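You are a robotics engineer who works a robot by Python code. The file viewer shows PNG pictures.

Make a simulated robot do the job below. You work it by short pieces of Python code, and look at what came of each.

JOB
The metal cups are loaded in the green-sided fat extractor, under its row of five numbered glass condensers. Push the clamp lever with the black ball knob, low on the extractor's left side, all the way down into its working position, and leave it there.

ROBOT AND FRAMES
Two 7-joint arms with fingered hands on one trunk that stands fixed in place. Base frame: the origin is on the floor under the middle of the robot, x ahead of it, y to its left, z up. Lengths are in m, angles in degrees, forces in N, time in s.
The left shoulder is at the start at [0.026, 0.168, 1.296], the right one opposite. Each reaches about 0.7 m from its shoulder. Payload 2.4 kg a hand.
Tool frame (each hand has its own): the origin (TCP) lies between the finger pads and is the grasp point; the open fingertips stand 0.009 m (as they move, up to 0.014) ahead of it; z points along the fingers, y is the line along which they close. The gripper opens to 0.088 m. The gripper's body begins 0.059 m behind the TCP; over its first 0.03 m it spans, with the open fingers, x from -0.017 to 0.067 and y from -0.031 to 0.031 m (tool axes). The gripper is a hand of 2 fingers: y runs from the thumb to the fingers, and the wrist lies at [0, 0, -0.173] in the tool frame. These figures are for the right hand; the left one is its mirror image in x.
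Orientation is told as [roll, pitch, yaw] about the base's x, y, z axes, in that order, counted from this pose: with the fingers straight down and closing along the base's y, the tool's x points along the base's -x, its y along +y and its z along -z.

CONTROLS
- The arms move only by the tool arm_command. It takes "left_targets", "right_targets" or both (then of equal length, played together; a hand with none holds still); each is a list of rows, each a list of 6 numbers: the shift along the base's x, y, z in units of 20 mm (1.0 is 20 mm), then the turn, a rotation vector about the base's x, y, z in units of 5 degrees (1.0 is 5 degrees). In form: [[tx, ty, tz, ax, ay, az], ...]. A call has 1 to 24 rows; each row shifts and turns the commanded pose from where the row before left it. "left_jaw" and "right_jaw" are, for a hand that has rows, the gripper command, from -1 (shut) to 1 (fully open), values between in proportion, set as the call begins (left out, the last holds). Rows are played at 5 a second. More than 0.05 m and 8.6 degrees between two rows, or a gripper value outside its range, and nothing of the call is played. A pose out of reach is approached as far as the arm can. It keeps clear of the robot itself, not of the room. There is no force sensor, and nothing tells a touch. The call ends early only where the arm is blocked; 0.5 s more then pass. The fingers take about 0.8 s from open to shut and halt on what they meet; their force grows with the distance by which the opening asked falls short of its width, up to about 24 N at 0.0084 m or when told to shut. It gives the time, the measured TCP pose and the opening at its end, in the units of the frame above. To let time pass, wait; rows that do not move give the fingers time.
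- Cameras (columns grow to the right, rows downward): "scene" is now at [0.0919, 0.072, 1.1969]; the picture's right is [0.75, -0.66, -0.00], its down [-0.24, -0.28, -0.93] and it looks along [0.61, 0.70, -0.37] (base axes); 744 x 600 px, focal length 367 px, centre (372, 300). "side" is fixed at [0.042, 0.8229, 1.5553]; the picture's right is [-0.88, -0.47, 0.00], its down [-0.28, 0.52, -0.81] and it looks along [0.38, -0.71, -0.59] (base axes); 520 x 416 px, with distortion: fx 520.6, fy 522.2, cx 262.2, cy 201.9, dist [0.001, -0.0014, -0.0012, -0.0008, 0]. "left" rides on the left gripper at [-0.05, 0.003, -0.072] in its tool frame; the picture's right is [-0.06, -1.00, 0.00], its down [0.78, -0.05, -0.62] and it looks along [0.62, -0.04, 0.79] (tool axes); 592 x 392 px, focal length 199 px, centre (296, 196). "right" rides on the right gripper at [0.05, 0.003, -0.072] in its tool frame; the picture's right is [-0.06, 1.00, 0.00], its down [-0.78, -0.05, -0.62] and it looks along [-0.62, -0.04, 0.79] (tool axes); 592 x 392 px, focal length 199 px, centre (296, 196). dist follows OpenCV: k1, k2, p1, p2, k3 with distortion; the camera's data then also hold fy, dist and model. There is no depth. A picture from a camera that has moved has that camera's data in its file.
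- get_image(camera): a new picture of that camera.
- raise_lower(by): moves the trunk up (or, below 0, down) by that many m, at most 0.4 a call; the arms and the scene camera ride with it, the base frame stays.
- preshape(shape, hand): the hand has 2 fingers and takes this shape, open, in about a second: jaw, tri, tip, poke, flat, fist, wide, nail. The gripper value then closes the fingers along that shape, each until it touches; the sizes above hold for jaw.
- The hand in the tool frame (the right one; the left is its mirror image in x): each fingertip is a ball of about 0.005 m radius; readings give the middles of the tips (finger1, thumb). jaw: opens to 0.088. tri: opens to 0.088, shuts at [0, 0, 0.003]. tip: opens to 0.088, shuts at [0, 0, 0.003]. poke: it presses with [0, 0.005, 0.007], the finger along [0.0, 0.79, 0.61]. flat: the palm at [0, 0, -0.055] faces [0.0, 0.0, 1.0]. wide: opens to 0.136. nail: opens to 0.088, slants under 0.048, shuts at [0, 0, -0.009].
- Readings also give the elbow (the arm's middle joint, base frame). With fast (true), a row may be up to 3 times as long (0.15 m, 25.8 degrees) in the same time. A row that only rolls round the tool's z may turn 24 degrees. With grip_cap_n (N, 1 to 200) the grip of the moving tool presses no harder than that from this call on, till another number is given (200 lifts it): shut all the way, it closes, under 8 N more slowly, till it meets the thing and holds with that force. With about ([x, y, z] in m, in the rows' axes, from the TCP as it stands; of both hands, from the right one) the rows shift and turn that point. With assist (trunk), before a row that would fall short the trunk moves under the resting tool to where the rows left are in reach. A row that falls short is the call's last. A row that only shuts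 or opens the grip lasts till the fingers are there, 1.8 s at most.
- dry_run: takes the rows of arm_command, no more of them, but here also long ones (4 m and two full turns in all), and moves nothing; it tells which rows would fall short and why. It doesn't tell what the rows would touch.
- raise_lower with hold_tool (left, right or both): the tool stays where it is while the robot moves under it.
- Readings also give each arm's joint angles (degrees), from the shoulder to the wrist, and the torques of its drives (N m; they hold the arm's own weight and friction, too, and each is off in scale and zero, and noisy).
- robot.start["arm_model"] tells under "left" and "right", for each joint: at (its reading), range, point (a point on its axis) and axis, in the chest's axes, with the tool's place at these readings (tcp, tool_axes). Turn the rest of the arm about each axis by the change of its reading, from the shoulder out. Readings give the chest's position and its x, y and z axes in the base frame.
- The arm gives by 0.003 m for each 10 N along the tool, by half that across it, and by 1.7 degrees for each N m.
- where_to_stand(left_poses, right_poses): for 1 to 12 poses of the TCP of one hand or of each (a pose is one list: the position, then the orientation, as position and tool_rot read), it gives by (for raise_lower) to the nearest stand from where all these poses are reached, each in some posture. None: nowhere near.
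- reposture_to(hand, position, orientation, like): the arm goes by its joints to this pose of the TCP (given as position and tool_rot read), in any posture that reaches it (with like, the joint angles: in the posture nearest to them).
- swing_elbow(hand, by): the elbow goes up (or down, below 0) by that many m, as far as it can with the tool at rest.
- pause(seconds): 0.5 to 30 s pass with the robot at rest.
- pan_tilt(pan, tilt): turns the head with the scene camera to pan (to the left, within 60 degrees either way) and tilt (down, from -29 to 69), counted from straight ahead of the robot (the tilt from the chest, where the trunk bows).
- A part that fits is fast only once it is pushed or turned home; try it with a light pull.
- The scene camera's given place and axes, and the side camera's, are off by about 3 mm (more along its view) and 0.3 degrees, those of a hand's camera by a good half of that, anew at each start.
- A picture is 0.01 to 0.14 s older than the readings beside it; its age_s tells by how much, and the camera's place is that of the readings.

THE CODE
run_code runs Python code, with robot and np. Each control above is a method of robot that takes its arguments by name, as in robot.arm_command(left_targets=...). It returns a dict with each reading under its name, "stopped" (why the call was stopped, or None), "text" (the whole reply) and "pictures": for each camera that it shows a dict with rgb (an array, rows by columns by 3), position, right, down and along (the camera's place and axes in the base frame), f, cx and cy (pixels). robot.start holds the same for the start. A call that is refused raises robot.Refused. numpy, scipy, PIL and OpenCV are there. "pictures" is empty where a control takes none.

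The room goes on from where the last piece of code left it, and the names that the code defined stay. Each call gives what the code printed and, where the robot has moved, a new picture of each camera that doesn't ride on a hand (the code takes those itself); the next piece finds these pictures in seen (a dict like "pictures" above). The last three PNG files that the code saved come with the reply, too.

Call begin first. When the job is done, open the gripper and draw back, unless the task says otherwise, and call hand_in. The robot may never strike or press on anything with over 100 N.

Request:
begin()

```text
The code runs in /workdir/runs/start0.
time_s: 0.0
left_position: [0.3033, 0.3297, 1.3235]
left_tool_rot: [0.0, 0.0, 0.1]
left_opening: 0.0881
left_shape: jaw
left_fingertips: [[-0.0001, 0.0487, 0.0031], [0.001, -0.0506, 0.0026]]
left_joint angles: [-2.4, 122.9, 20.9, 100.1, -54.6, 97.9, -70.0]
left_joint torques: [3.08, 4.48, 2.51, -1.96, -0.04, -0.07, 0.05]
left_elbow: [0.0617, 0.3889, 1.4468]
right_position: [0.3545, 0.0489, 1.2663]
right_tool_rot: [-0.1, -0.1, 0.1]
right_opening: 0.0879
right_shape: jaw
right_fingertips: [[0.0006, 0.0489, 0.0037], [0.0001, -0.0493, 0.0026]]
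right_joint angles: [96.4, 6.3, -65.4, 87.0, 94.0, -115.3, -7.3]
right_joint torques: [7.97, 0.21, 0.99, 0.06, 0.05, -0.02, 0.06]
right_elbow: [0.2941, -0.1731, 1.3295]
trunk travel left (down, up): [-0.525, 0.325]
chest position: [0.01, 0.0028, 1.2958]
chest axes: [[0.9996, 0.0002, -0.0268], [-0.0002, 1.0, -0.0016], [0.0268, 0.0016, 0.9996]]
head pan, tilt: [49.0, 21.6]
at 0 s; pictures: scene, side
```

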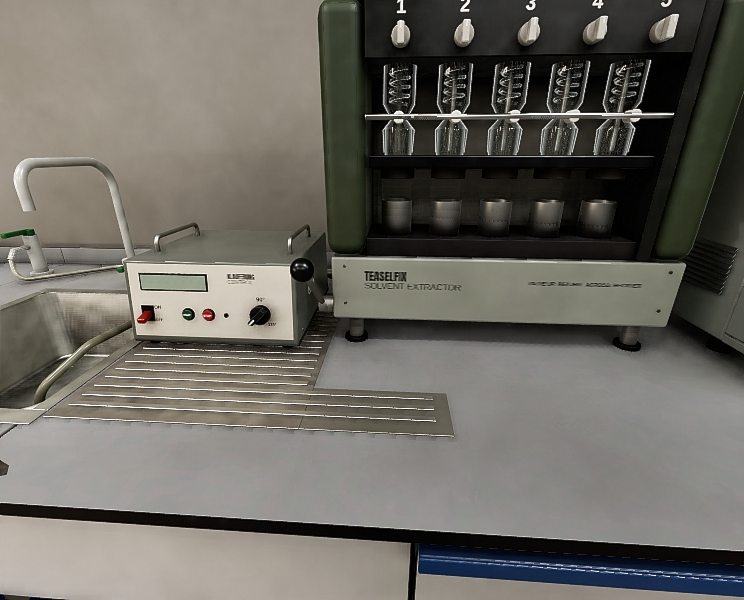

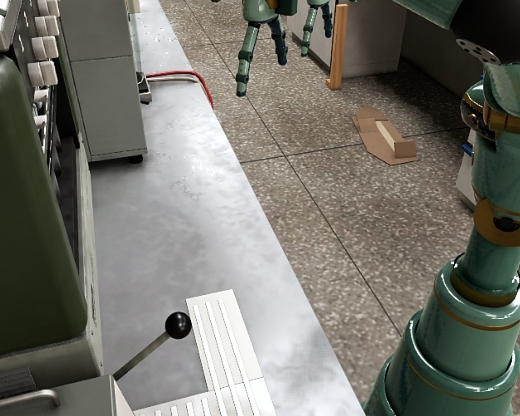

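```python
from PIL import Image
import cv2
st=robot.start
print(st.keys())
for k,p in st['pictures'].items():
    print(k,{a:(b if a!='rgb' else b.shape) for a,b in p.items()})
print(st['arm_model'])
def crop(p,box,s,name):
    im=Image.fromarray(p['rgb']).crop(box); im=im.resize((im.width*s,im.height*s),Image.BICUBIC); im.save(name)
crop(st['pictures']['scene'],(250,220,400,360),6,'a.png')
crop(st['pictures']['side'],(60,280,260,416),5,'b.png')
```

```text
dict_keys(['stopped', 'text', 'time_s', 'left_position', 'left_tool_rot', 'left_opening', 'left_shape', 'left_fingertips', 'left_joint angles', 'left_joint torques', 'left_elbow', 'right_position', 'right_tool_rot', 'right_opening', 'right_shape', 'right_fingertips', 'right_joint angles', 'right_joint torques', 'right_elbow', 'trunk travel left (down, up)', 'chest position', 'chest axes', 'head pan, tilt', 'pictures', 'arm_model'])
scene {'position': array([0.0919, 0.072 , 1.1969]), 'right': array([ 0.7547, -0.6561, -0.0012]), 'down': array([-0.2445, -0.2796, -0.9284]), 'along': array([ 0.6088,  0.7009, -0.3715]), 'f': 367.4, 'cx': 372.0, 'cy': 300.0, 'age_s': 0.035, 'rgb': (600, 744, 3)}
right {'position': array([0.3047, 0.0517, 1.3386]), 'right': array([6.140e-02, 9.981e-01, 1.000e-04]), 'down': array([ 0.7843, -0.0483,  0.6184]), 'along': array([ 0.6173, -0.0378, -0.7858]), 'f': 199.1, 'cx': 296.0, 'cy': 196.0, 'age_s': 0.019, 'rgb': (392, 592, 3)}
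left {'position': array([0.3542, 0.3331, 1.3968]), 'right': array([ 0.064, -0.998, -0.001]), 'down': array([-0.7843, -0.051 ,  0.6183]), 'along': array([-0.617 , -0.0387, -0.786 ]), 'f': 199.1, 'cx': 296.0, 'cy': 196.0, 'age_s': 0.043, 'rgb': (392, 592, 3)}
side {'position': array([0.042 , 0.8229, 1.5553]), 'right': array([-0.882 , -0.4712,  0.    ]), 'down': array([-0.2795,  0.5232, -0.8051]), 'along': array([ 0.3794, -0.7101, -0.5932]), 'f': 520.6, 'cx': 262.2, 'cy': 201.9, 'fy': 522.2, 'dist': array([ 0.001 , -0.0014, -0.0012, -0.0008,  0.    ]), 'model': 'radial', 'age_s': 0.026, 'rgb': (416, 520, 3)}
{'left': {'at': [-2.43, 122.87, 20.91, 100.09, -54.63, 97.88, -69.98], 'range': [[-66.0, 170.0], [-23.0, 147.0], [-147.0, 147.0], [2.0, 144.0], [-164.0, 164.0], [-115.0, 115.0], [-172.0, 172.0]], 'point': [[0.0162, 0.1017, 0.0005], [0.0162, 0.1658, 0.0006], [0.018, 0.2339, 0.0447], [0.048, 0.3874, 0.1548], [0.1271, 0.3821, 0.1838], [0.2845, 0.3247, 0.2115], [0.286, 0.3249, 0.1565]], 'axis': [[0.0, -1.0, -0.0016], [0.9992, 0.0001, -0.0395], [-0.0214, -0.8391, -0.5436], [0.3257, 0.5082, -0.7973], [-0.9269, 0.3381, -0.1631], [0.3407, 0.9401, 0.0123], [-0.0289, -0.0026, 0.9996]], 'slides': [False, False, False, False, False, False, False], 'tcp': [0.2895, 0.3252, 0.0384], 'tool_axes': [[-0.9996, -0.0014, -0.0289], [-0.0015, 1.0, 0.0025], [0.0289, 0.0026, -0.9996]]}, 'right': {'at': [96.45, 6.29, -65.43, 87.04, 94.04, -115.25, -7.29], 'range': [[-66.0, 170.0], [-23.0, 147.0], [-147.0, 147.0], [2.0, 144.0], [-164.0, 164.0], [-115.0, 115.0], [-172.0, 172.0]], 'point': [[0.0162, -0.1058, 0.0002], [0.0162, -0.1698, 0.0001], [0.0963, -0.1787, 0.0093], [0.2846, -0.1747, 0.0427], [0.3198, -0.1074, 0.0796], [0.3371, 0.0448, 0.1529], [0.3387, 0.0449, 0.0979]], 'axis': [[0.0, -1.0, -0.0016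], [0.1151, 0.0016, -0.9933], [0.9874, -0.1096, 0.1143], [-0.1499, -0.4148, 0.8975], [0.1019, 0.8964, 0.4313], [0.9916, -0.1265, 0.0287], [0.0291, 0.0018, -0.9996]], 'slides': [False, False, False, False, False, False, False], 'tcp': [0.3421, 0.0451, -0.0202], 'tool_axes': [[-0.9996, -0.0005, -0.0291], [-0.0006, 1.0, 0.0018], [0.0291, 0.0018, -0.9996]]}}
at 0 s; pictures: a.png, b.png
```

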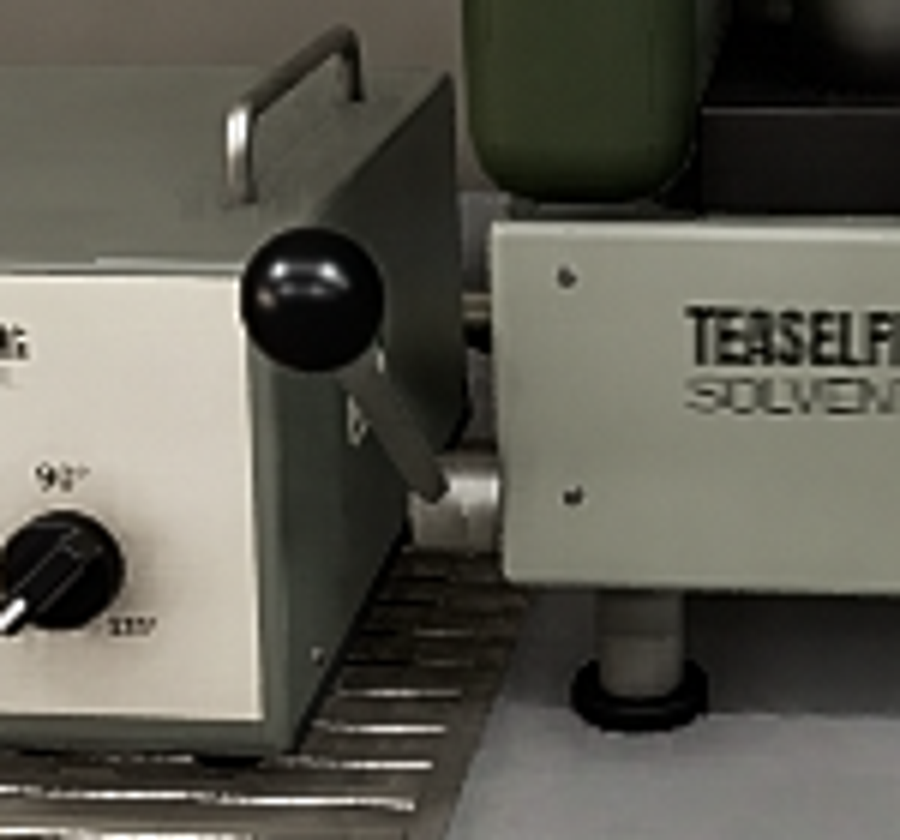

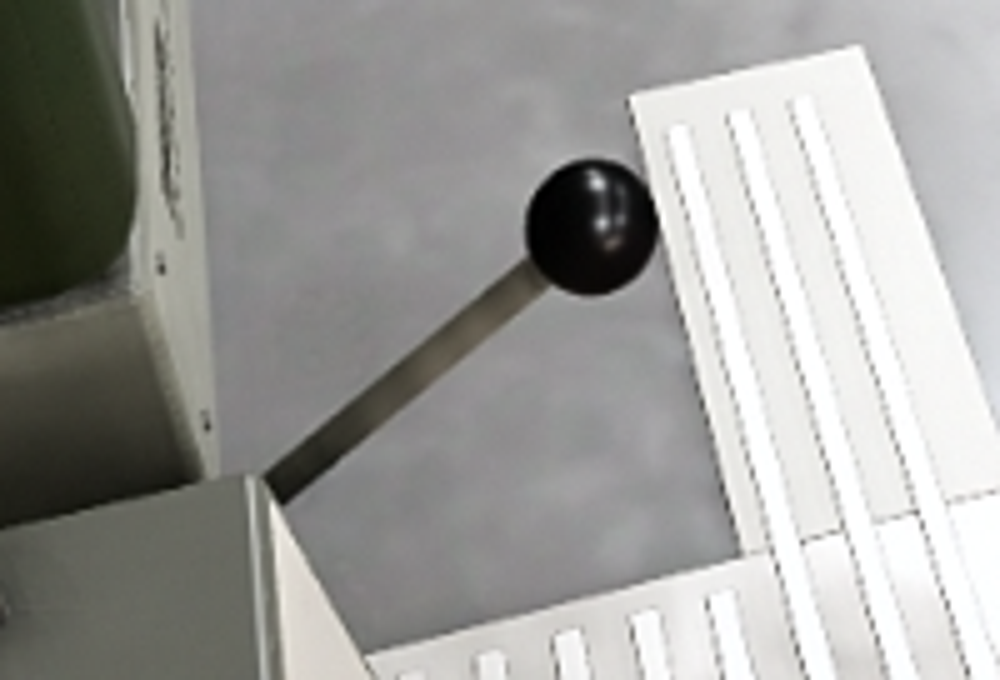

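```python
def ray(p,u,v):
    fy=p.get('fy',p['f'])
    d=p['along']+p['right']*(u-p['cx'])/p['f']+p['down']*(v-p['cy'])/fy
    return np.array(p['position']),d/np.linalg.norm(d)
def tri(*rs):
    A=np.zeros((3,3));b=np.zeros(3)
    for o,d in rs:
        M=np.eye(3)-np.outer(d,d);A+=M;b+=M@o
    x=np.linalg.solve(A,b)
    return x,[np.linalg.norm(np.cross(x-o,d)) for o,d in rs]
def proj(p,x):
    d=np.array(x)-p['position'];z=d@p['along']
    return np.array([p['cx']+p['f']*(d@p['right'])/z,p['cy']+p.get('fy',p['f'])*(d@p['down'])/z])
def onz(p,u,v,z):
    o,d=ray(p,u,v);return o+d*(z-o[2])/d[2]
S=st['pictures']['scene'];D=st['pictures']['side']
ball,e=tri(ray(S,302.2,269.8),ray(D,178.6,325.4));print(ball,e)
print('r',np.linalg.norm(ball-S['position'])*11.8/367, np.linalg.norm(ball-D['position'])*13.4/521)
print('mat corner', tri(ray(S,454,437),ray(D,60+860/5,280+45/5)))
print('mat corner2', tri(ray(S,446,393),ray(D,60+630/5,280+97/5)))
print('mat corner3', tri(ray(S,314,388),ray(D,60+742/5,280+555/5)))
print('screw up', tri(ray(S,250+567/6,220+276/6),ray(D,60+161/5,280+265/5)))
print('screw low', tri(ray(S,250+573/6,220+495/6),ray(D,60+207/5,280+421/5)))
print('box corner', tri(ray(S,250+245/6,220+272/6),ray(D,60+255/5,280+478/5)))
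Image.fromarray(st['pictures']['left']['rgb']).save('a.png')
Image.fromarray(st['pictures']['right']['rgb']).save('b.png')
```

```text
[0.33424544 0.4943584  1.05047267] [np.float64(0.0007529770919892895), np.float64(0.0007529770919892061)]
r 0.016349169011558053 0.017218758927165137
mat corner (array([0.39688184, 0.27103936, 0.87982604]), [np.float64(0.0014872161260480437), np.float64(0.0014872161260480164)])
mat corner2 (array([0.45518828, 0.33070975, 0.88173633]), [np.float64(0.00017014094499056596), np.float64(0.00017014094499052016)])
mat corner3 (array([0.32206394, 0.46399849, 0.88169237]), [np.float64(0.0010604785782707003), np.float64(0.0010604785782706103)])
screw up (array([0.43935703, 0.54006511, 1.02506142]), [np.float64(0.0006887820703099766), np.float64(0.0006887820703100474)])
screw low (array([0.43931776, 0.53995089, 0.96052157]), [np.float64(0.0009358321034822506), np.float64(0.000935832103482313)])
box corner (array([0.36723113, 0.58237456, 1.03277135]), [np.float64(0.00353618875087782), np.float64(0.003536188750877812)])
at 0 s; pictures: a.png, b.png
```

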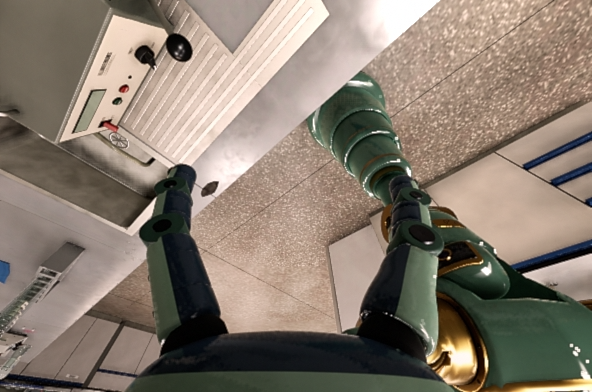

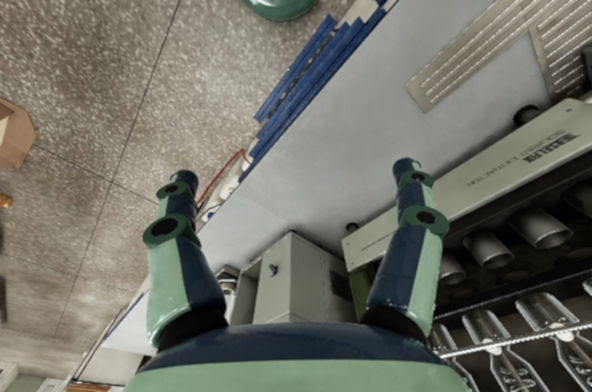

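```python
def plane(p,a,b):
    o,d1=ray(p,*a);_,d2=ray(p,*b);n=np.cross(d1,d2);return o,n/np.linalg.norm(n)
def hit(r,pl):
    o,d=r;q,n=pl;return o+d*((q-o)@n)/(d@n)
pl=plane(D,(178.6,325.4),(60+275/5,280+487/5))
base=hit(ray(S,322.8,302),pl);print(base,base-ball,np.linalg.norm(base-ball))
a=onz(S,250+493/6,220+222/6,1.039);b=onz(S,685,262,1.039);print(a,b,(b-a)/np.linalg.norm(b-a),np.linalg.norm(b-a))
a=onz(S,250+505/6,220+582/6,0.936);b=onz(S,667,326,0.936);print(a,b,(b-a)/np.linalg.norm(b-a))
a=onz(S,0,503,0.88);b=onz(S,744,550,0.88);print(a,b,(b-a)/np.linalg.norm(b-a))
L=st['pictures']['left'];print(proj(L,ball),proj(L,base))
print(tri(ray(S,302.2,269.8),ray(D,178.6,325.4),ray(L,179,47)))
crop(L,(80,0,260,140),6,'a.png')
crop(S,(330,0,744,360),3,'b.png')
```

```text
[0.43967573 0.6126405  0.93840998] [ 0.10543029  0.11828211 -0.11206269] 0.19407279212537418
[0.42583297 0.55569194 1.039     ] [0.82118072 0.16957648 1.039     ] [ 0.71541069 -0.69870419  0.        ] 0.5526164965682502
[0.41919161 0.54774239 0.936     ] [0.80492379 0.16387905 0.936     ] [ 0.70882179 -0.7053876   0.        ]
[-0.01230705  0.50639249  0.88      ] [0.47256979 0.02351764 0.88      ] [ 0.70856807 -0.70564247  0.        ]
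[180.1917381   48.10977435] [112.7919052  -48.71198404]
(array([0.33474102, 0.49498098, 1.05053076]), [np.float64(0.0010341880794627726), np.float64(0.0008820339636524251), np.float64(0.0009295901131216668)])
at 0 s; pictures: a.png, b.png
```

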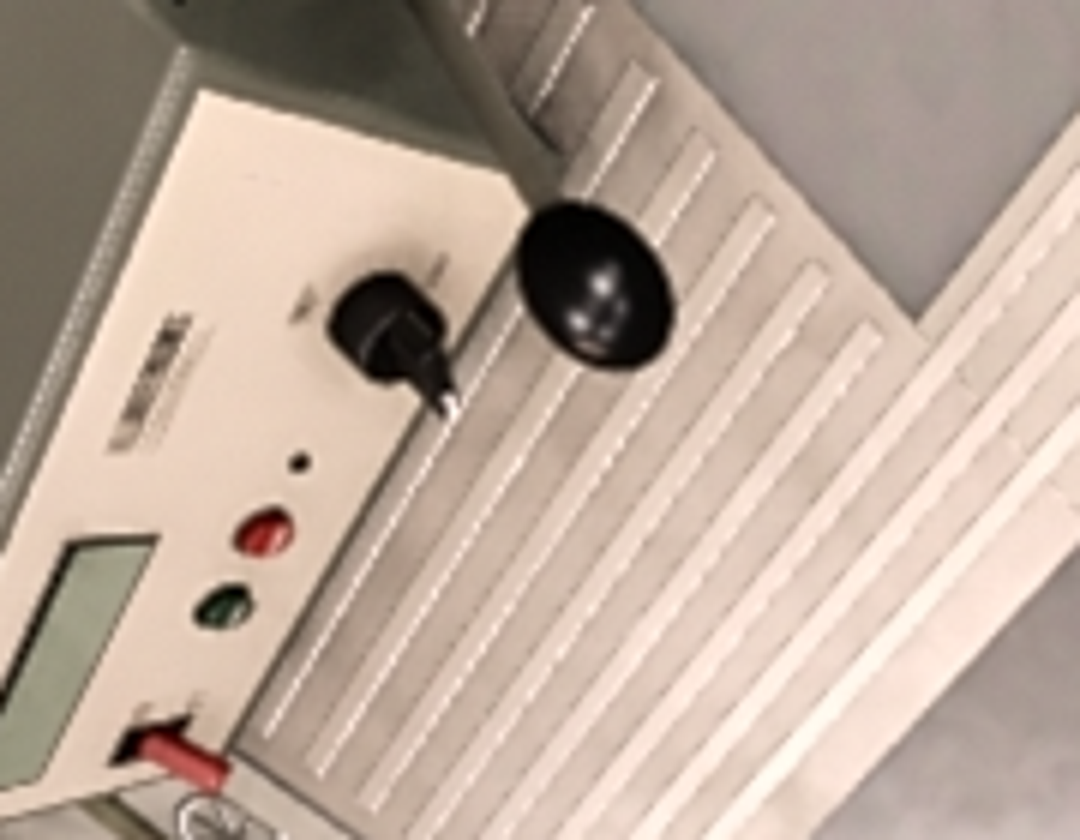

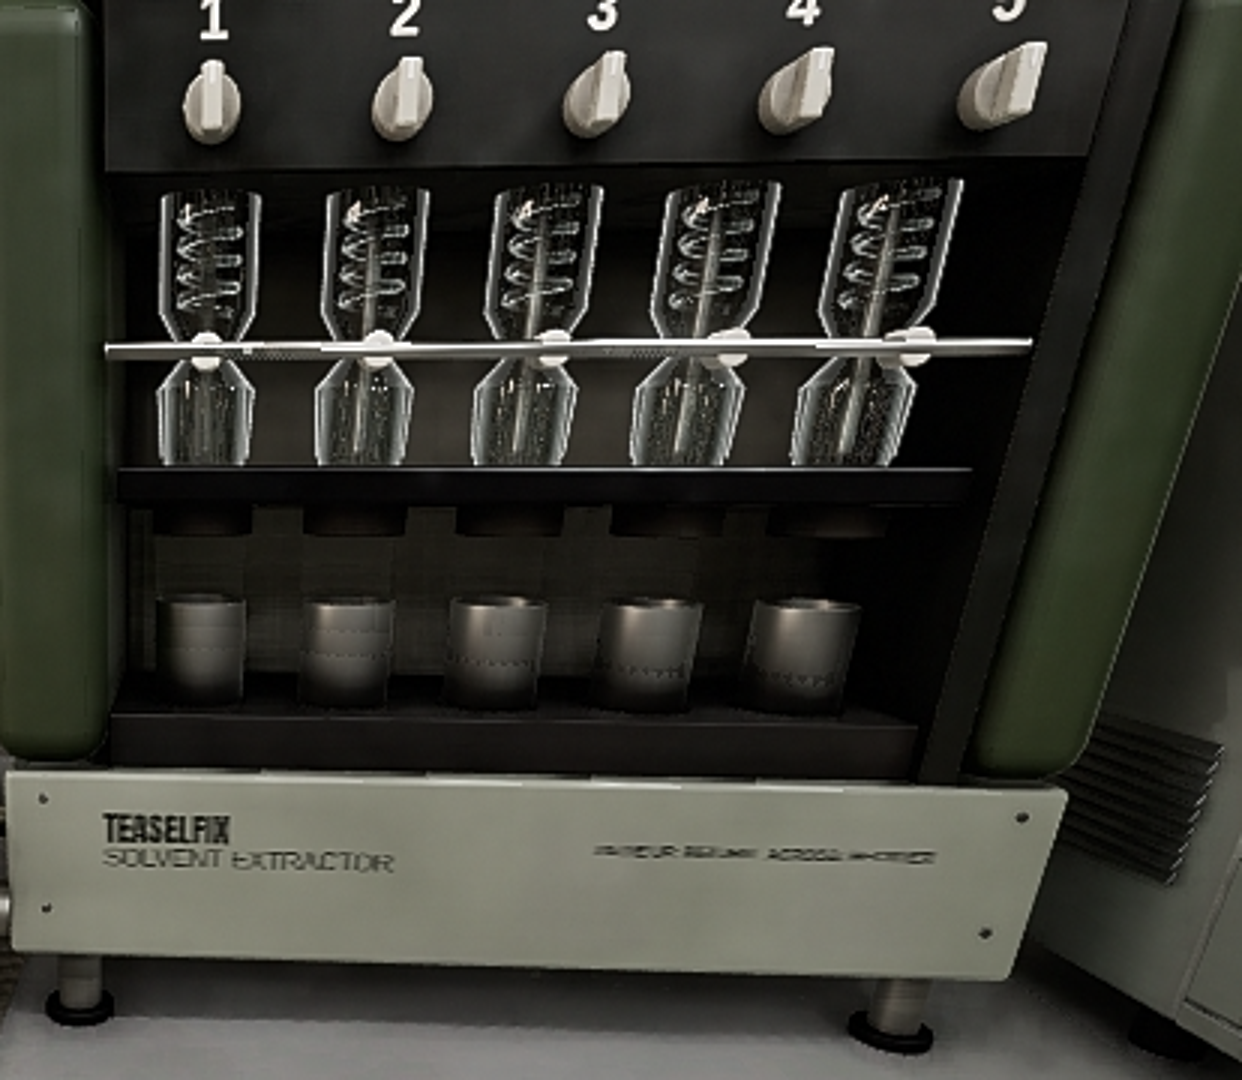

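```python
from scipy.spatial.transform import Rotation as Rot
N=np.array([0.7071,0.7071,0]);Lf=np.array([-0.7071,0.7071,0]);Z=np.array([0,0,1.])
def loc(x): x=np.array(x);return np.round([x@N,x@Lf,x[2]],4)
def W(n,l,z): return n*N+l*Lf+z*Z
ball=np.array([0.3345,0.4947,1.0505])
print('ball',loc(ball))
for l in (0.11,0.113,0.118,0.122):
    print(l,loc(hit(ray(S,322.8,302),(Lf*l,Lf))), loc(hit(ray(D,115,377.4),(Lf*l,Lf))))
def RR(rpy): return Rot.from_euler('xyz',rpy,degrees=True)
def rows(p0,r0,p1,r1,step=0.03,astep=6,nmin=1):
    dp=np.array(p1)-np.array(p0);dr=(RR(r1)*RR(r0).inv()).as_rotvec(degrees=True)
    n=int(max(nmin,np.ceil(np.linalg.norm(dp)/step),np.ceil(np.linalg.norm(dr)/astep)))
    return [list(dp/n/0.02)+list(dr/n/5)]*n
p0=np.array(st['left_position']);r0=st['left_tool_rot']
for th in (30,45,60):
    look=W(0.54,0.113,1.15)
    rw=rows(p0,r0,look,[0,-th,45],0.1,20)+rows(look,[0,-th,45],ball+0.02*Z,[0,-th,45],0.05)+rows(ball+0.02*Z,[0,-th,45],W(0.545,0.113,0.92),[0,-th,45],0.04)
    print(th,robot.dry_run(left_targets=rw)['text'])
```

```text
ball [0.5863 0.1133 1.0505]
0.11 [0.6874 0.11   0.9617] [0.6748 0.11   0.9781]
0.113 [0.7012 0.113  0.956 ] [0.6744 0.113  0.9821]
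0.118 [0.7243 0.118  0.9466] [0.6737 0.118  0.9886]
0.122 [0.7427 0.122  0.939 ] [0.6731 0.122  0.9938]
30 every row is in reach
left fingertips at the last pose, as now bent (base frame): [[0.271, 0.499, 0.92], [0.341, 0.429, 0.92]]
45 left hand would fall short: row 9, 10 (row 9: joint 5 at its end (1 is at the shoulder); short by 0.032 m and 0.0 degrees; another posture of the arm reaches the last pose; with assist the robot looks for a place from which the rows are in reach)
left fingertips at the last pose, as now bent (base frame): [[0.271, 0.5, 0.92], [0.341, 0.43, 0.92]]
60 left hand would fall short: row 5, 6, 7, 8, 9, 10 (row 5: joint 5 at its end (1 is at the shoulder); short by 0.033 m and 0.0 degrees; another posture of the arm reaches the last pose; with assist the robot looks for a place from which the rows are in reach)
left fingertips at the last pose, as now bent (base frame): [[0.272, 0.5, 0.921], [0.342, 0.43, 0.921]]
at 0 s; pictures: scene, side
```

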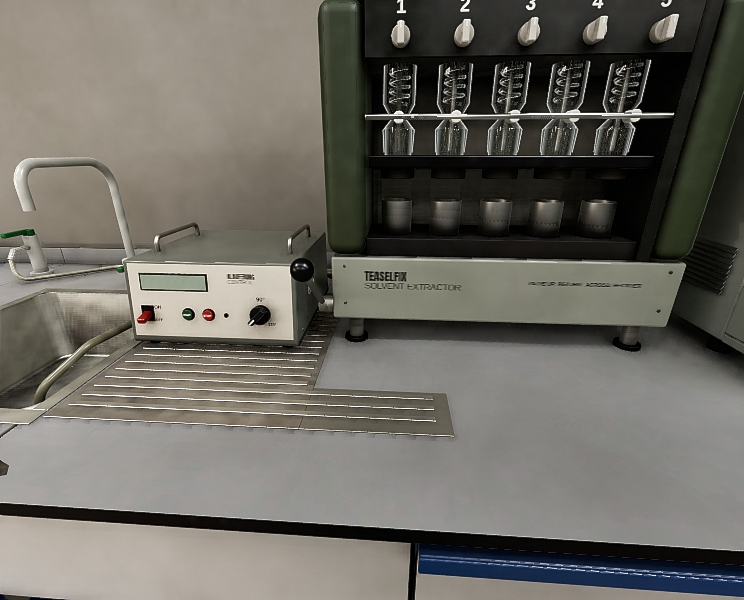

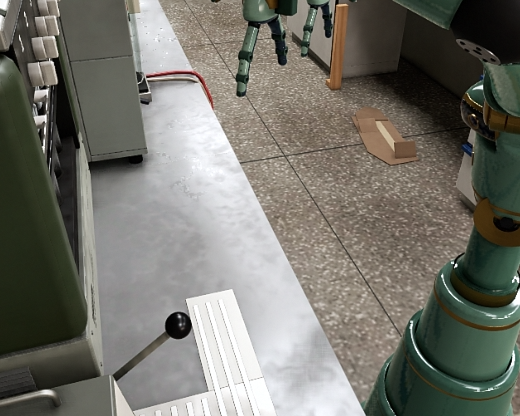

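```python
cmd={'p':p0.copy(),'r':list(r0)}
def show(r):
    print('t',r['time_s'],'stop',r['stopped'],'pos',loc(r['left_position']),'cmd',loc(cmd['p']),'rot',r['left_tool_rot'],'open',r['left_opening'])
    print('  q',r['left_joint angles'],'tq',r['left_joint torques'],'elbow',loc(r['left_elbow']))
def go(p,rot=None,step=0.03,astep=6,quiet=False,**k):
    rot=cmd['r'] if rot is None else rot
    rw=rows(cmd['p'],cmd['r'],p,rot,step,astep)
    r=robot.arm_command(left_targets=rw,**k)
    cmd['p']=np.array(p);cmd['r']=list(rot)
    if not quiet: show(r)
    return r
r=go(W(0.54,0.113,1.15),[0,-45,45],step=0.02,astep=5)
print(r['text'])
L1=robot.get_image(camera='left')['pictures']['left']
crop(L1,(0,0,592,392),2,'a.png')
```

```text
t 3.6 stop None pos [0.5402 0.1129 1.1534] cmd [0.54  0.113 1.15 ] rot [0.4, -45.0, 44.6] open 0.0881
  q [40.6, 112.6, -56.9, 128.2, -135.5, 56.8, -0.3] tq [1.41, 4.54, 2.58, -0.35, -0.15, -0.09, 0.03] elbow [0.2927 0.3101 1.3683]
time_s: 3.6
left_position: [0.3022, 0.4618, 1.1534]
left_tool_rot: [0.4, -45.0, 44.6]
left_opening: 0.0881
left_shape: jaw
left_fingertips: [[-0.0001, 0.0487, 0.0031], [0.001, -0.0506, 0.0026]]
left_joint angles: [40.6, 112.6, -56.9, 128.2, -135.5, 56.8, -0.3]
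left_joint torques: [1.41, 4.54, 2.58, -0.35, -0.15, -0.09, 0.03]
left_elbow: [-0.0123, 0.4263, 1.3683]
right_position: [0.3547, 0.0488, 1.2665]
right_tool_rot: [-0.1, 0.0, 0.1]
right_opening: 0.0879
right_shape: jaw
right_fingertips: [[0.0006, 0.0489, 0.0037], [-0.0001, -0.05, 0.0023]]
right_joint angles: [96.5, 6.3, -65.4, 86.8, 94.0, -115.3, -7.5]
right_joint torques: [7.95, 0.23, 1.03, 0.26, 0.06, -0.03, 0.06]
right_elbow: [0.2941, -0.1731, 1.3295]
left joints allow a turn about the tool's z of: [230.0, -180.0]
trunk travel left (down, up): [-0.525, 0.325]
chest position: [0.0089, 0.0033, 1.2967]
chest axes: [[0.9997, 0.0, -0.0264], [0.0, 1.0, -0.0018], [0.0264, 0.0018, 0.9996]]
head pan, tilt: [49.0, 21.6]
at 4 s; pictures: scene, side, a.png
```

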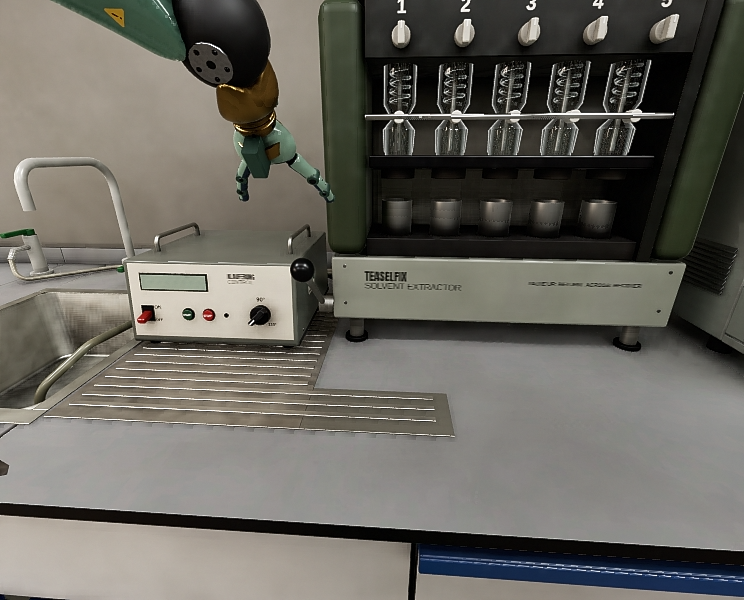

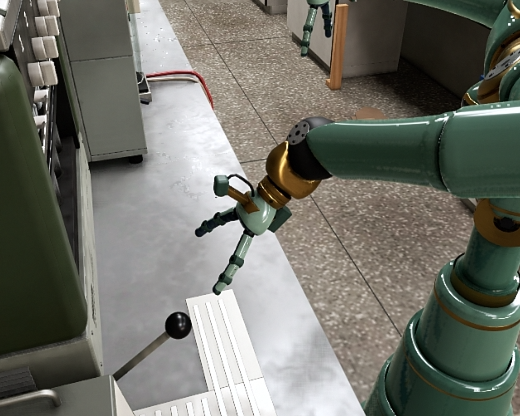

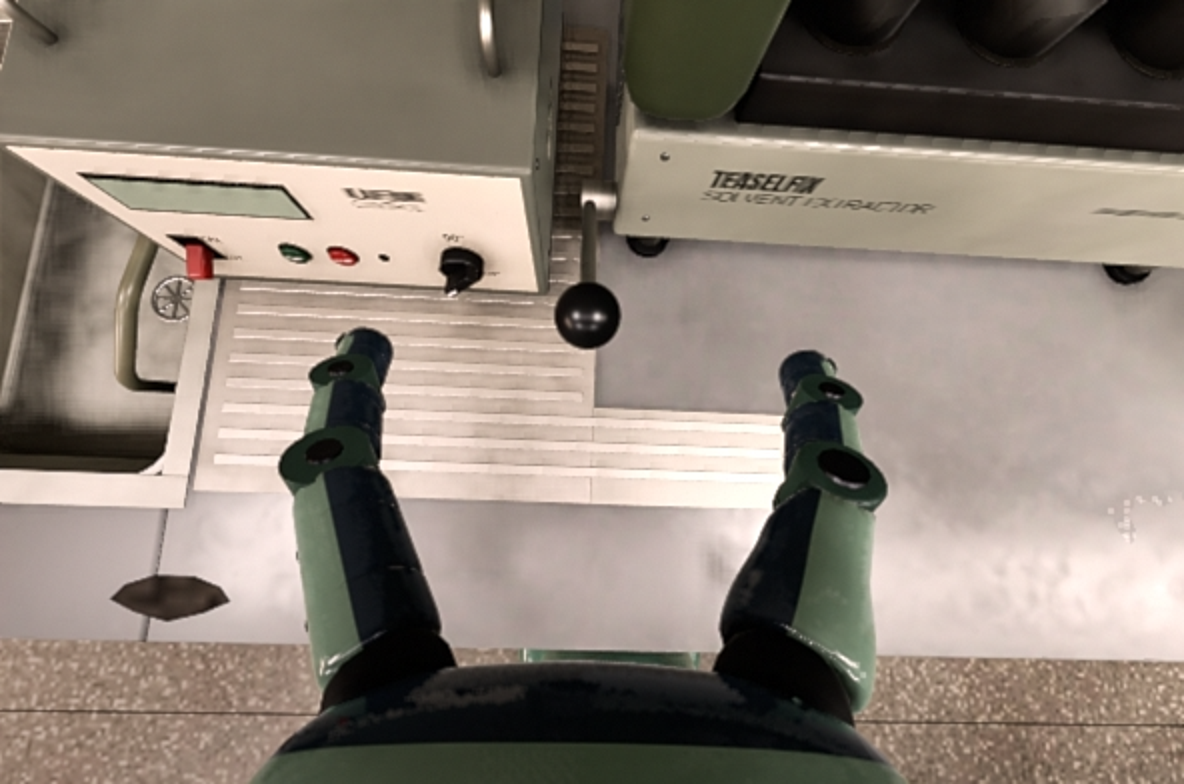

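```python
b,e=tri(ray(S,302.2,269.8),ray(D,178.6,325.4),ray(L1,294,157.5));print('ball',loc(b),e)
b,e=tri(ray(S,322.8,302),ray(L1,294.5,102));print('rodbase',loc(b),e)
b,e=tri(ray(S,250+498/6,220+505/6),ray(L1,307,100));print('hub at wall',loc(b),e)
crop(L1,(250,70,350,190),8,'a.png')
crop(S,(300,280,350,320),20,'b.png')
```

```text
ball [0.5865 0.1135 1.0506] [np.float64(0.0009416818440268096), np.float64(0.0008613347105168648), np.float64(0.0007364003669103676)]
rodbase [0.7063 0.1145 0.9538] [np.float64(0.0004496372262973161), np.float64(0.00044963722629725575)]
hub at wall [0.7143 0.0965 0.9474] [np.float64(0.001153134527840626), np.float64(0.0011531345278407226)]
at 4 s; pictures: a.png, b.png
```

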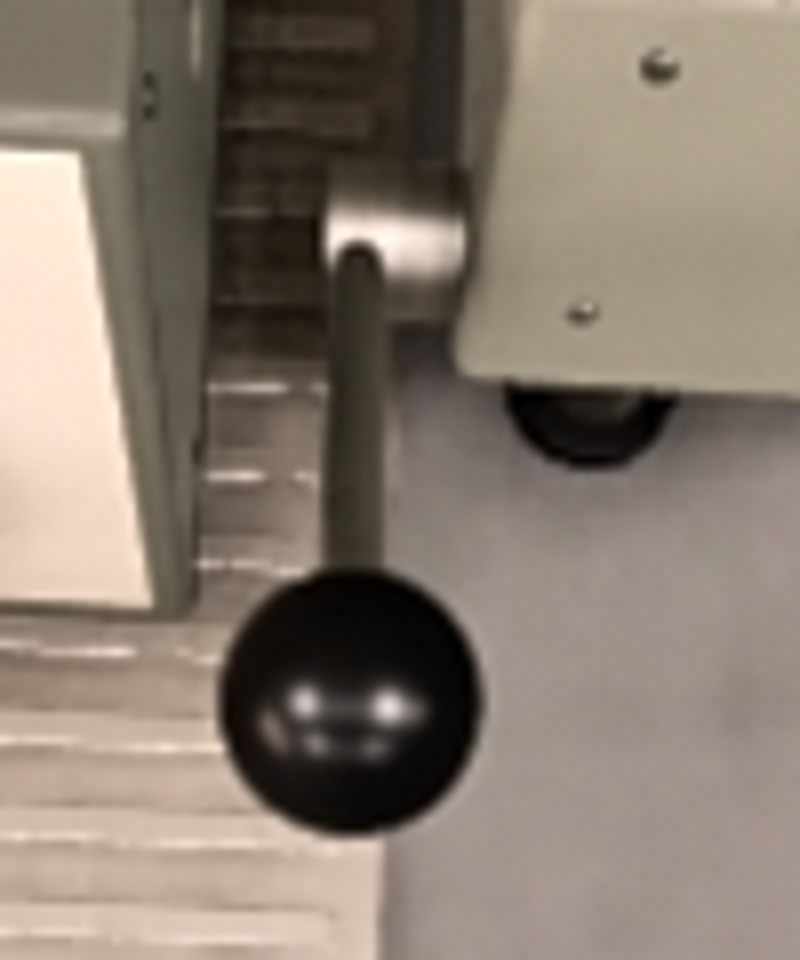

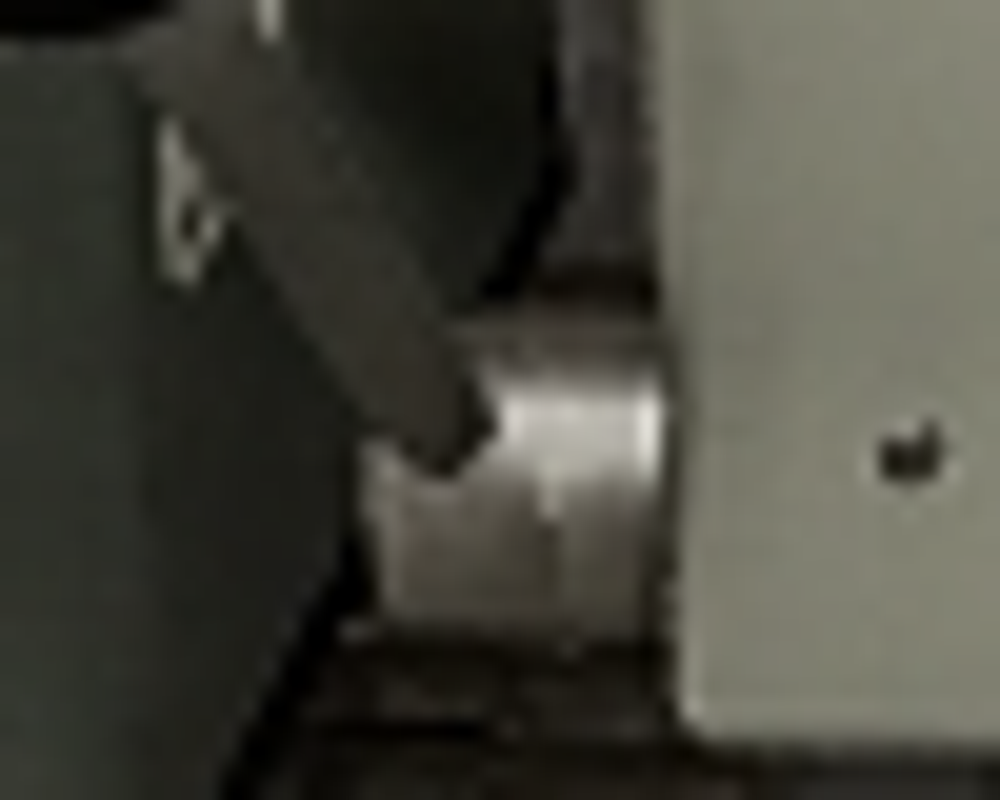

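```python
b,e=tri(ray(S,326,303.3),ray(L1,299.4,100));print('hub',loc(b),e)
r=robot.arm_command(left_targets=[[0]*6]*2,left_jaw=-1);show(r);print(r['left_fingertips'])
r=robot.swing_elbow(hand='left',by=-0.12);show(r)
L2=robot.get_image(camera='left')['pictures']['left']
crop(L2,(0,0,592,392),2,'a.png')
hub=np.array([0.7187,0.9437]);RL=0.170;LL=0.1137
def ballat(a): a=np.radians(a);return W(hub[0]-RL*np.cos(a),LL,hub[1]+RL*np.sin(a))
def axes(th):
    t=np.radians(th);return np.sin(t)*N-np.cos(t)*Z, np.cos(t)*N+np.sin(t)*Z   # along fingers, up normal
def tcp(a,th,s,h=0.02):
    f,u=axes(th);return ballat(a)+u*h+f*s
for th0,th1 in ((45,60),(50,70),(45,80)):
    rw=rows(cmd['p'],cmd['r'],tcp(39,th0,0.02),[0,-th0,45],0.05,10)
    pp,rr=tcp(39,th0,0.02),[0,-th0,45]
    for a in np.linspace(39,-12,9)[1:]:
        th=th0+(th1-th0)*(39-a)/51
        p=tcp(a,th,0.015);rw+=rows(pp,rr,p,[0,-th,45],0.05,10);pp,rr=p,[0,-th,45]
    print(th0,th1,len(rw),robot.dry_run(left_targets=rw)['text'])
```

```text
hub [0.7121 0.1086 0.9496] [np.float64(0.0011749032663524522), np.float64(0.0011749032663526042)]
t 8.9 stop None pos [0.54   0.1126 1.1533] cmd [0.54  0.113 1.15 ] rot [0.4, -45.0, 44.6] open 0.0001
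  q [40.6, 112.6, -56.9, 128.2, -135.5, 56.9, -0.3] tq [1.2, 4.33, 2.64, -0.72, -0.27, -0.04, 0.04] elbow [0.2927 0.3101 1.3683]
[[-0.0006, 0.0019, 0.0034], [0.0004, -0.0039, 0.0025]]
t 11.0 stop None pos [0.5401 0.1126 1.1532] cmd [0.54  0.113 1.15 ] rot [0.2, -45.1, 44.4] open 0.0001
  q [121.0, 110.7, -116.9, 128.2, -138.3, 77.5, -23.7] tq [0.47, -1.91, 3.02, 0.46, -0.21, -0.22, 0.07] elbow [0.2804 0.3252 1.2492]
45 60 11 left hand would fall short: row 6, 7, 8, 9, 10, 11 (row 6: joint 3, 5 at its end (1 is at the shoulder); short by 0.012 m and 2.0 degrees; another posture of the arm reaches the last pose; with assist the robot looks for a place from which the rows are in reach)
left fingertips at the last pose, as now bent (base frame): [[0.327, 0.49, 0.919], [0.326, 0.486, 0.921]]
50 70 11 left hand would fall short: row 5, 6, 7, 8, 9, 10, 11 (row 5: joint 3, 5 at its end (1 is at the shoulder); short by 0.019 m and 3.0 degrees; another posture of the arm reaches the last pose; with assist the robot looks for a place from which the rows are in reach)
left fingertips at the last pose, as now bent (base frame): [[0.326, 0.489, 0.923], [0.324, 0.485, 0.925]]
45 80 11 left hand would fall short: row 5, 6, 7, 8, 9, 10, 11 (row 5: joint 3, 5 at its end (1 is at the shoulder); short by 0.01 m and 3.0 degrees; another posture of the arm reaches the last pose; with assist the robot looks for a place from which the rows are in reach)
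left fingertips at the last pose, as now bent (base frame): [[0.324, 0.487, 0.928], [0.322, 0.483, 0.928]]
at 11 s; pictures: scene, side, a.png
```

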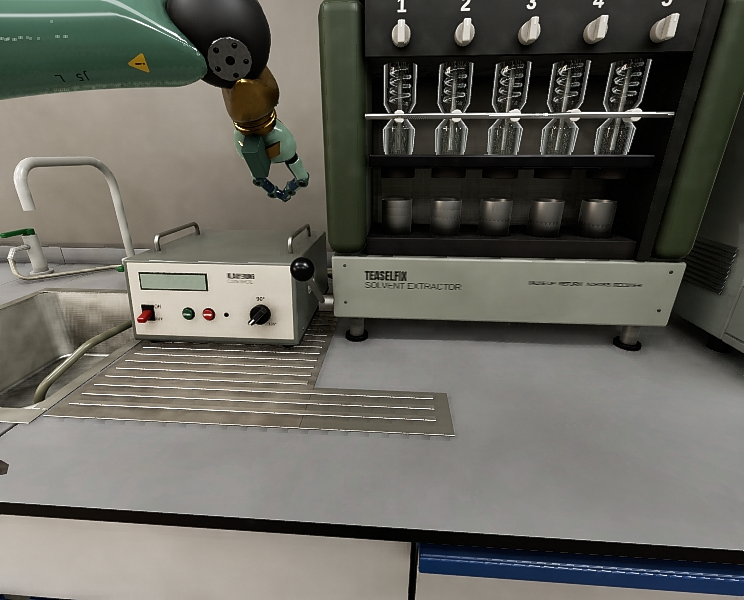

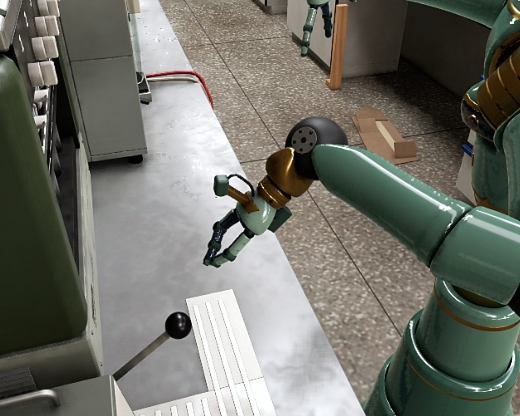

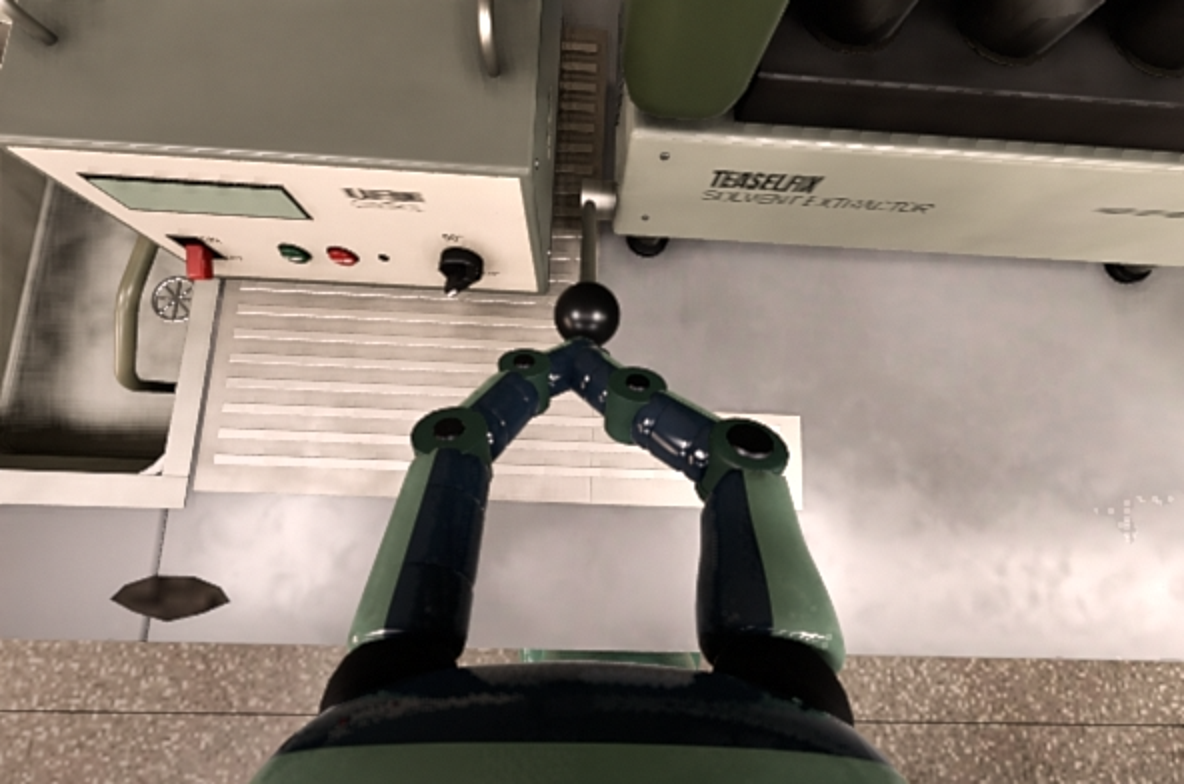

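```python
from scipy.optimize import least_squares
M=st['arm_model']['left']
at=np.array(M['at']);rng=np.array(M['range']);PT=np.array(M['point']);AX=np.array(M['axis']);AX/=np.linalg.norm(AX,axis=1)[:,None]
R0=np.diag([-1.,1,-1])
def fk(q,rd,full=False):
    C=np.array(rd['chest axes']).T;c=np.array(rd['chest position'])
    R=np.eye(3);t=np.zeros(3);pts=[];axs=[]
    for i in range(7):
        pts.append(C@(R@PT[i]+t)+c);axs.append(C@R@AX[i])
        Ri=Rot.from_rotvec(AX[i]*np.radians(q[i]-at[i])).as_matrix()
        t=R@(PT[i]-Ri@PT[i])+t;R=R@Ri
    p=C@(R@np.array(M['tcp'])+t)+c;Rt=C@R@np.array(M['tool_axes']).T
    return (p,Rt,np.array(pts),np.array(axs)) if full else (p,Rt)
p,Rt=fk(r['left_joint angles'],r);print(p,r['left_position'],Rot.from_matrix(Rt@R0.T).as_euler('xyz',degrees=True))
def ik(p,rpy,q0,rd,w=0.002):
    Rg=RR(rpy).as_matrix()@R0
    def f(q):
        a,b=fk(q,rd)
        return np.r_[(a-p)*1000,Rot.from_matrix(b@Rg.T).as_rotvec(degrees=True)*3,w*(q-q0)]
    s=least_squares(f,np.clip(q0,rng[:,0]+1,rng[:,1]-1),bounds=(rng[:,0],rng[:,1]),max_nfev=60)
    return s.x,np.linalg.norm(s.fun[:6])
for yaw in (15,30,45,60,75):
  for q0 in ([40,112,-57,128,-135,57,0],[20,40,-20,110,-90,30,0],[20,40,-20,110,90,-30,0],[20,40,-20,110,0,30,0]):
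    q=np.array(q0,float);out=[]
    for a,th in ((45,50),(20,55),(-10,65)):
        q,e=ik(ballat(a)+0.02*Z,[0,-th,yaw],q,r);out.append((np.round(q).astype(int).tolist(),round(e,1)))
    print(yaw,out)
```

```text
[0.29958588 0.46012986 1.15399201] [0.3023, 0.4615, 1.1532] [  0.25727398 -45.23796186  44.65861368]
15 [([33, 105, -67, 103, -149, 11, -16], np.float64(0.0)), ([116, 113, -144, 107, -164, 18, -26], np.float64(0.0)), ([110, 108, -147, 100, -164, 7, -23], np.float64(71.3))]
15 [([-33, 58, 40, 103, -122, 47, -81], np.float64(0.0)), ([-35, 44, 35, 107, -132, 36, -84], np.float64(0.0)), ([-31, 41, 18, 89, -134, 4, -89], np.float64(0.0))]
15 [([-22, 51, 40, 103, 55, -56, 91], np.float64(0.0)), ([-28, 37, 38, 107, 49, -43, 86], np.float64(0.0)), ([-29, 38, 20, 89, 63, -8, 70], np.float64(0.0))]
15 [([-7, 39, 44, 103, 48, -69, 79], np.float64(0.0)), ([-16, 25, 45, 107, 47, -56, 72], np.float64(0.0)), ([-14, 16, 42, 89, 68, -34, 38], np.float64(0.0))]
30 [([37, 103, -67, 108, -155, 31, -2], np.float64(0.0)), ([125, 115, -147, 112, -164, 37, -21], np.float64(11.3)), ([108, 99, -147, 102, -164, 25, -3], np.float64(80.8))]
30 [([-30, 59, 35, 108, -142, 54, -54], np.float64(0.0)), ([-32, 43, 30, 112, -159, 45, -53], np.float64(0.0)), ([-20, 20, 29, 95, -164, 20, -78], np.float64(0.0))]
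30 [([-66, 75, 37, 106, 164, 30, 17], np.float64(55.1)), ([-66, 75, 28, 111, 164, 38, 19], np.float64(16.4)), ([-28, 66, -15, 95, 138, 40, 34], np.float64(0.0))]
30 [([13, 19, 50, 108, 19, -82, 75], np.float64(0.0)), ([1, 7, 52, 112, 23, -65, 71], np.float64(0.0)), ([-7, 3, 48, 95, 39, -32, 55], np.float64(0.0))]
45 [([36, 98, -62, 110, -153, 50, 6], np.float64(0.0)), ([117, 99, -147, 113, -164, 55, 7], np.float64(20.7)), ([82, 59, -147, 94, -164, 72, 55], np.float64(57.4))]
45 [([-25, 62, 26, 110, -155, 66, -31], np.float64(0.0)), ([-28, 47, 26, 113, -164, 59, -38], np.float64(18.6)), ([6, -9, 58, 97, -164, 30, -118], np.float64(0.0))]
45 [([-66, 78, 33, 110, 164, 48, 26], np.float64(63.8)), ([-66, 83, 22, 113, 164, 56, 34], np.float64(28.0)), ([-66, 105, 0, 107, 164, 57, 63], np.float64(47.4))]
45 [([29, 4, 56, 110, -7, -80, 70], np.float64(0.0)), ([14, -5, 57, 114, 1, -64, 72], np.float64(0.0)), ([4, -8, 55, 97, 13, -29, 68], np.float64(0.0))]
60 [([38, 91, -59, 109, -151, 69, 10], np.float64(0.0)), ([107, 84, -147, 112, -164, 72, 34], np.float64(5.8)), ([79, 57, -147, 93, -164, 78, 66], np.float64(20.6))]
60 [([-11, 95, -13, 109, -149, 66, 15], np.float64(0.0)), ([107, 84, -147, 112, -164, 72, 34], np.float64(5.8)), ([79, 57, -147, 93, -164, 78, 66], np.float64(20.6))]
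60 [([20, 12, 41, 109, 164, 81, -79], np.float64(0.0)), ([6, 2, 41, 113, 162, 65, -73], np.float64(0.0)), ([-1, -2, 39, 96, 145, 34, -51], np.float64(0.0))]
60 [([22, 10, 43, 109, 163, 81, -82], np.float64(0.0)), ([8, 0, 43, 113, 162, 64, -75], np.float64(0.0)), ([2, -6, 44, 96, 147, 31, -59], np.float64(0.0))]
75 [([43, 83, -58, 104, -149, 85, 15], np.float64(0.0)), ([34, 80, -65, 108, -162, 87, 30], np.float64(0.0)), ([66, 61, -125, 91, -164, 85, 60], np.float64(0.0))]
75 [([-43, 108, 11, 104, -137, 72, 33], np.float64(0.0)), ([-64, 114, 15, 108, -148, 76, 55], np.float64(0.0)), ([-66, 124, 0, 108, -154, 62, 74], np.float64(66.9))]
75 [([18, 20, 29, 104, 156, 89, -54], np.float64(0.0)), ([4, 13, 27, 108, 150, 78, -44], np.float64(0.0)), ([-2, 10, 21, 91, 131, 59, -18], np.float64(0.0))]
75 [([28, 6, 42, 104, 144, 80, -70], np.float64(0.0)), ([14, -2, 41, 108, 142, 67, -61], np.float64(0.0)), ([5, -3, 37, 91, 124, 46, -30], np.float64(0.0))]
at 11 s; pictures: none, as the robot has not moved
```

```python
print('faucet base',loc(onz(S,135,270,0.88)),loc(onz(S,40,275,0.88)))
qn=np.array(r['left_joint angles'])
for P in (W(0.47,0.25,1.2),W(0.48,0.2,1.17),W(0.45,0.28,1.17)):
    qa,e=ik(P,[0,-45,45],qn,r);print('from',np.round(qa),e)
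    for like in ([0,40,35,120,10,-80,110],[20,20,45,120,0,-80,90]):
        qb,e=ik(P,[0,-45,45],np.array(like,float),r);print(' to',np.round(qb),round(e,2))
        tr=np.array([loc(fk(qa+(qb-qa)*t,r)[0]) for t in np.linspace(0,1,21)])
        print('   tcp min',tr.min(0),'max',tr.max(0),'elbow',loc(fk(qb,r,True)[2][3]))
```

```text
faucet base [1.0952 0.7496 0.88  ] [1.0321 0.9846 0.88  ]
from [ 118.  141.  -89.  133. -118.   79.  -58.] 0.00012971075262846628
 to [ -14.   36.   82.  133.   45. -112.   98.] 0.0
   tcp min [ 0.3262 -0.0698  1.2   ] max [0.5472 0.25   1.6069] elbow [0.2317 0.2646 1.0999]
 to [  -9.   36.   81.  133.   42. -115.   95.] 0.0
   tcp min [ 0.3199 -0.0634  1.2   ] max [0.5437 0.25   1.6184] elbow [0.2423 0.2507 1.0942]
from [ 109.  134.  -98.  137. -128.   72.  -40.] 0.002713336621447978
 to [ -16.   34.   68.  137.   38. -105.  108.] 0.0
   tcp min [ 0.3358 -0.12    1.17  ] max [0.5471 0.2    1.5304] elbow [0.2202 0.2592 1.0905]
 to [   1.   27.   67.  137.   27. -115.   92.] 0.0
   tcp min [ 0.3131 -0.1075  1.17  ] max [0.5406 0.2    1.5819] elbow [0.2489 0.1953 1.0659]
from [ 100.  147.  -90.  131. -116.   61.  -56.] 11.223600421327015
 to [ -18.   28.   88.  132.   47. -107.   90.] 0.0
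   tcp min [ 0.3703 -0.0859  1.17  ] max [0.5535 0.28   1.577 ] elbow [0.1931 0.2586 1.0812]
 to [  -8.   28.   88.  132.   41. -113.   83.] 0.01
   tcp min [ 0.3574 -0.0721  1.17  ] max [0.5447 0.28   1.6049] elbow [0.2175 0.2327 1.0715]
at 11 s; pictures: none, as the robot has not moved
```

```python
r=robot.swing_elbow(hand='left',by=0.12);show(r)
def axes(th,yaw=45):
    t=np.radians(th);y=np.radians(yaw);h=np.array([np.cos(y),np.sin(y),0])
    return np.sin(t)*h-np.cos(t)*Z, np.cos(t)*h+np.sin(t)*Z
def tcp(a,th,s,h=0.02,yaw=45):
    f,u=axes(th,yaw);return ballat(a)+u*h+f*s
for yaw in (0,10,20,30,45):
  for th0,th1 in ((45,50),(45,60),(50,70)):
    pp,rr=tcp(39,th0,0.008,0.04,yaw),[0,-th0,yaw]
    rw=rows(cmd['p'],cmd['r'],pp,rr,0.03,8)
    for a in np.linspace(39,-12,11):
        th=th0+(th1-th0)*(39-a)/51
        p=tcp(a,th,0.008,0.02,yaw);rw+=rows(pp,rr,p,[0,-th,yaw],0.05,10);pp,rr=p,[0,-th,yaw]
    print(yaw,th0,th1,len(rw),robot.dry_run(left_targets=rw)['text'].split('\n')[0][:150])
```

```text
t 13.3 stop None pos [0.5385 0.1121 1.1517] cmd [0.54  0.113 1.15 ] rot [0.3, -45.1, 44.7] open 0.0001
  q [44.3, 111.0, -60.5, 128.1, -136.8, 57.9, -0.8] tq [1.41, 4.41, 2.45, -0.87, -0.37, -0.13, 0.07] elbow [0.2928 0.3118 1.366 ]
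0 45 50 17 every row is in reach
0 45 60 17 every row is in reach
0 50 70 17 every row is in reach
10 45 50 16 left hand would fall short: row 12, 13, 14, 15, 16 (row 12: joint 3, 5 at its end (1 is at the shoulder); short by 0.015 m and 1.0 degrees; another po
10 45 60 16 left hand would fall short: row 11, 12, 13, 14, 15, 16 (row 11: joint 3, 5 at its end (1 is at the shoulder); short by 0.014 m and 1.0 degrees; anothe
10 50 70 16 left hand would fall short: row 10, 11, 12, 13, 14, 15, 16 (row 10: joint 3, 5 at its end (1 is at the shoulder); short by 0.015 m and 2.0 degrees; an
20 45 50 15 left hand would fall short: row 10, 11, 12, 13, 14, 15 (row 10: joint 3, 5 at its end (1 is at the shoulder); short by 0.009 m and 1.0 degrees; anothe
20 45 60 15 left hand would fall short: row 9, 10, 11, 12, 13, 14, 15 (row 9: joint 3, 5 at its end (1 is at the shoulder); short by 0.008 m and 1.0 degrees; anot
20 50 70 15 left hand would fall short: row 8, 9, 10, 11, 12, 13, 14, 15 (row 8: joint 3, 5 at its end (1 is at the shoulder); short by 0.011 m and 2.0 degrees; a
30 45 50 15 left hand would fall short: row 10, 11, 12, 13, 14, 15 (row 10: joint 3, 5 at its end (1 is at the shoulder); short by 0.017 m and 1.0 degrees; anothe
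30 45 60 15 left hand would fall short: row 9, 10, 11, 12, 13, 14, 15 (row 9: joint 3, 5 at its end (1 is at the shoulder); short by 0.016 m and 2.0 degrees; anot
30 50 70 15 left hand would fall short: row 7, 8, 9, 10, 11, 12, 13, 14, 15 (row 7: joint 3, 5 at its end (1 is at the shoulder); short by 0.007 m and 1.0 degrees
45 45 50 15 left hand would fall short: row 10, 11, 13, 14, 15 (row 10: joint 5 at its end (1 is at the shoulder); short by 0.016 m and 1.0 degrees; another postu
45 45 60 15 left hand would fall short: row 8, 9, 10, 11, 12, 13, 14, 15 (row 8: joint 5 at its end (1 is at the shoulder); short by 0.006 m and 1.0 degrees; anot
45 50 70 15 left hand would fall short: row 7, 8, 9, 10, 11, 12, 13, 14, 15 (row 7: joint 5 at its end (1 is at the shoulder); short by 0.014 m and 2.0 degrees; a
at 13 s; pictures: scene, side
```

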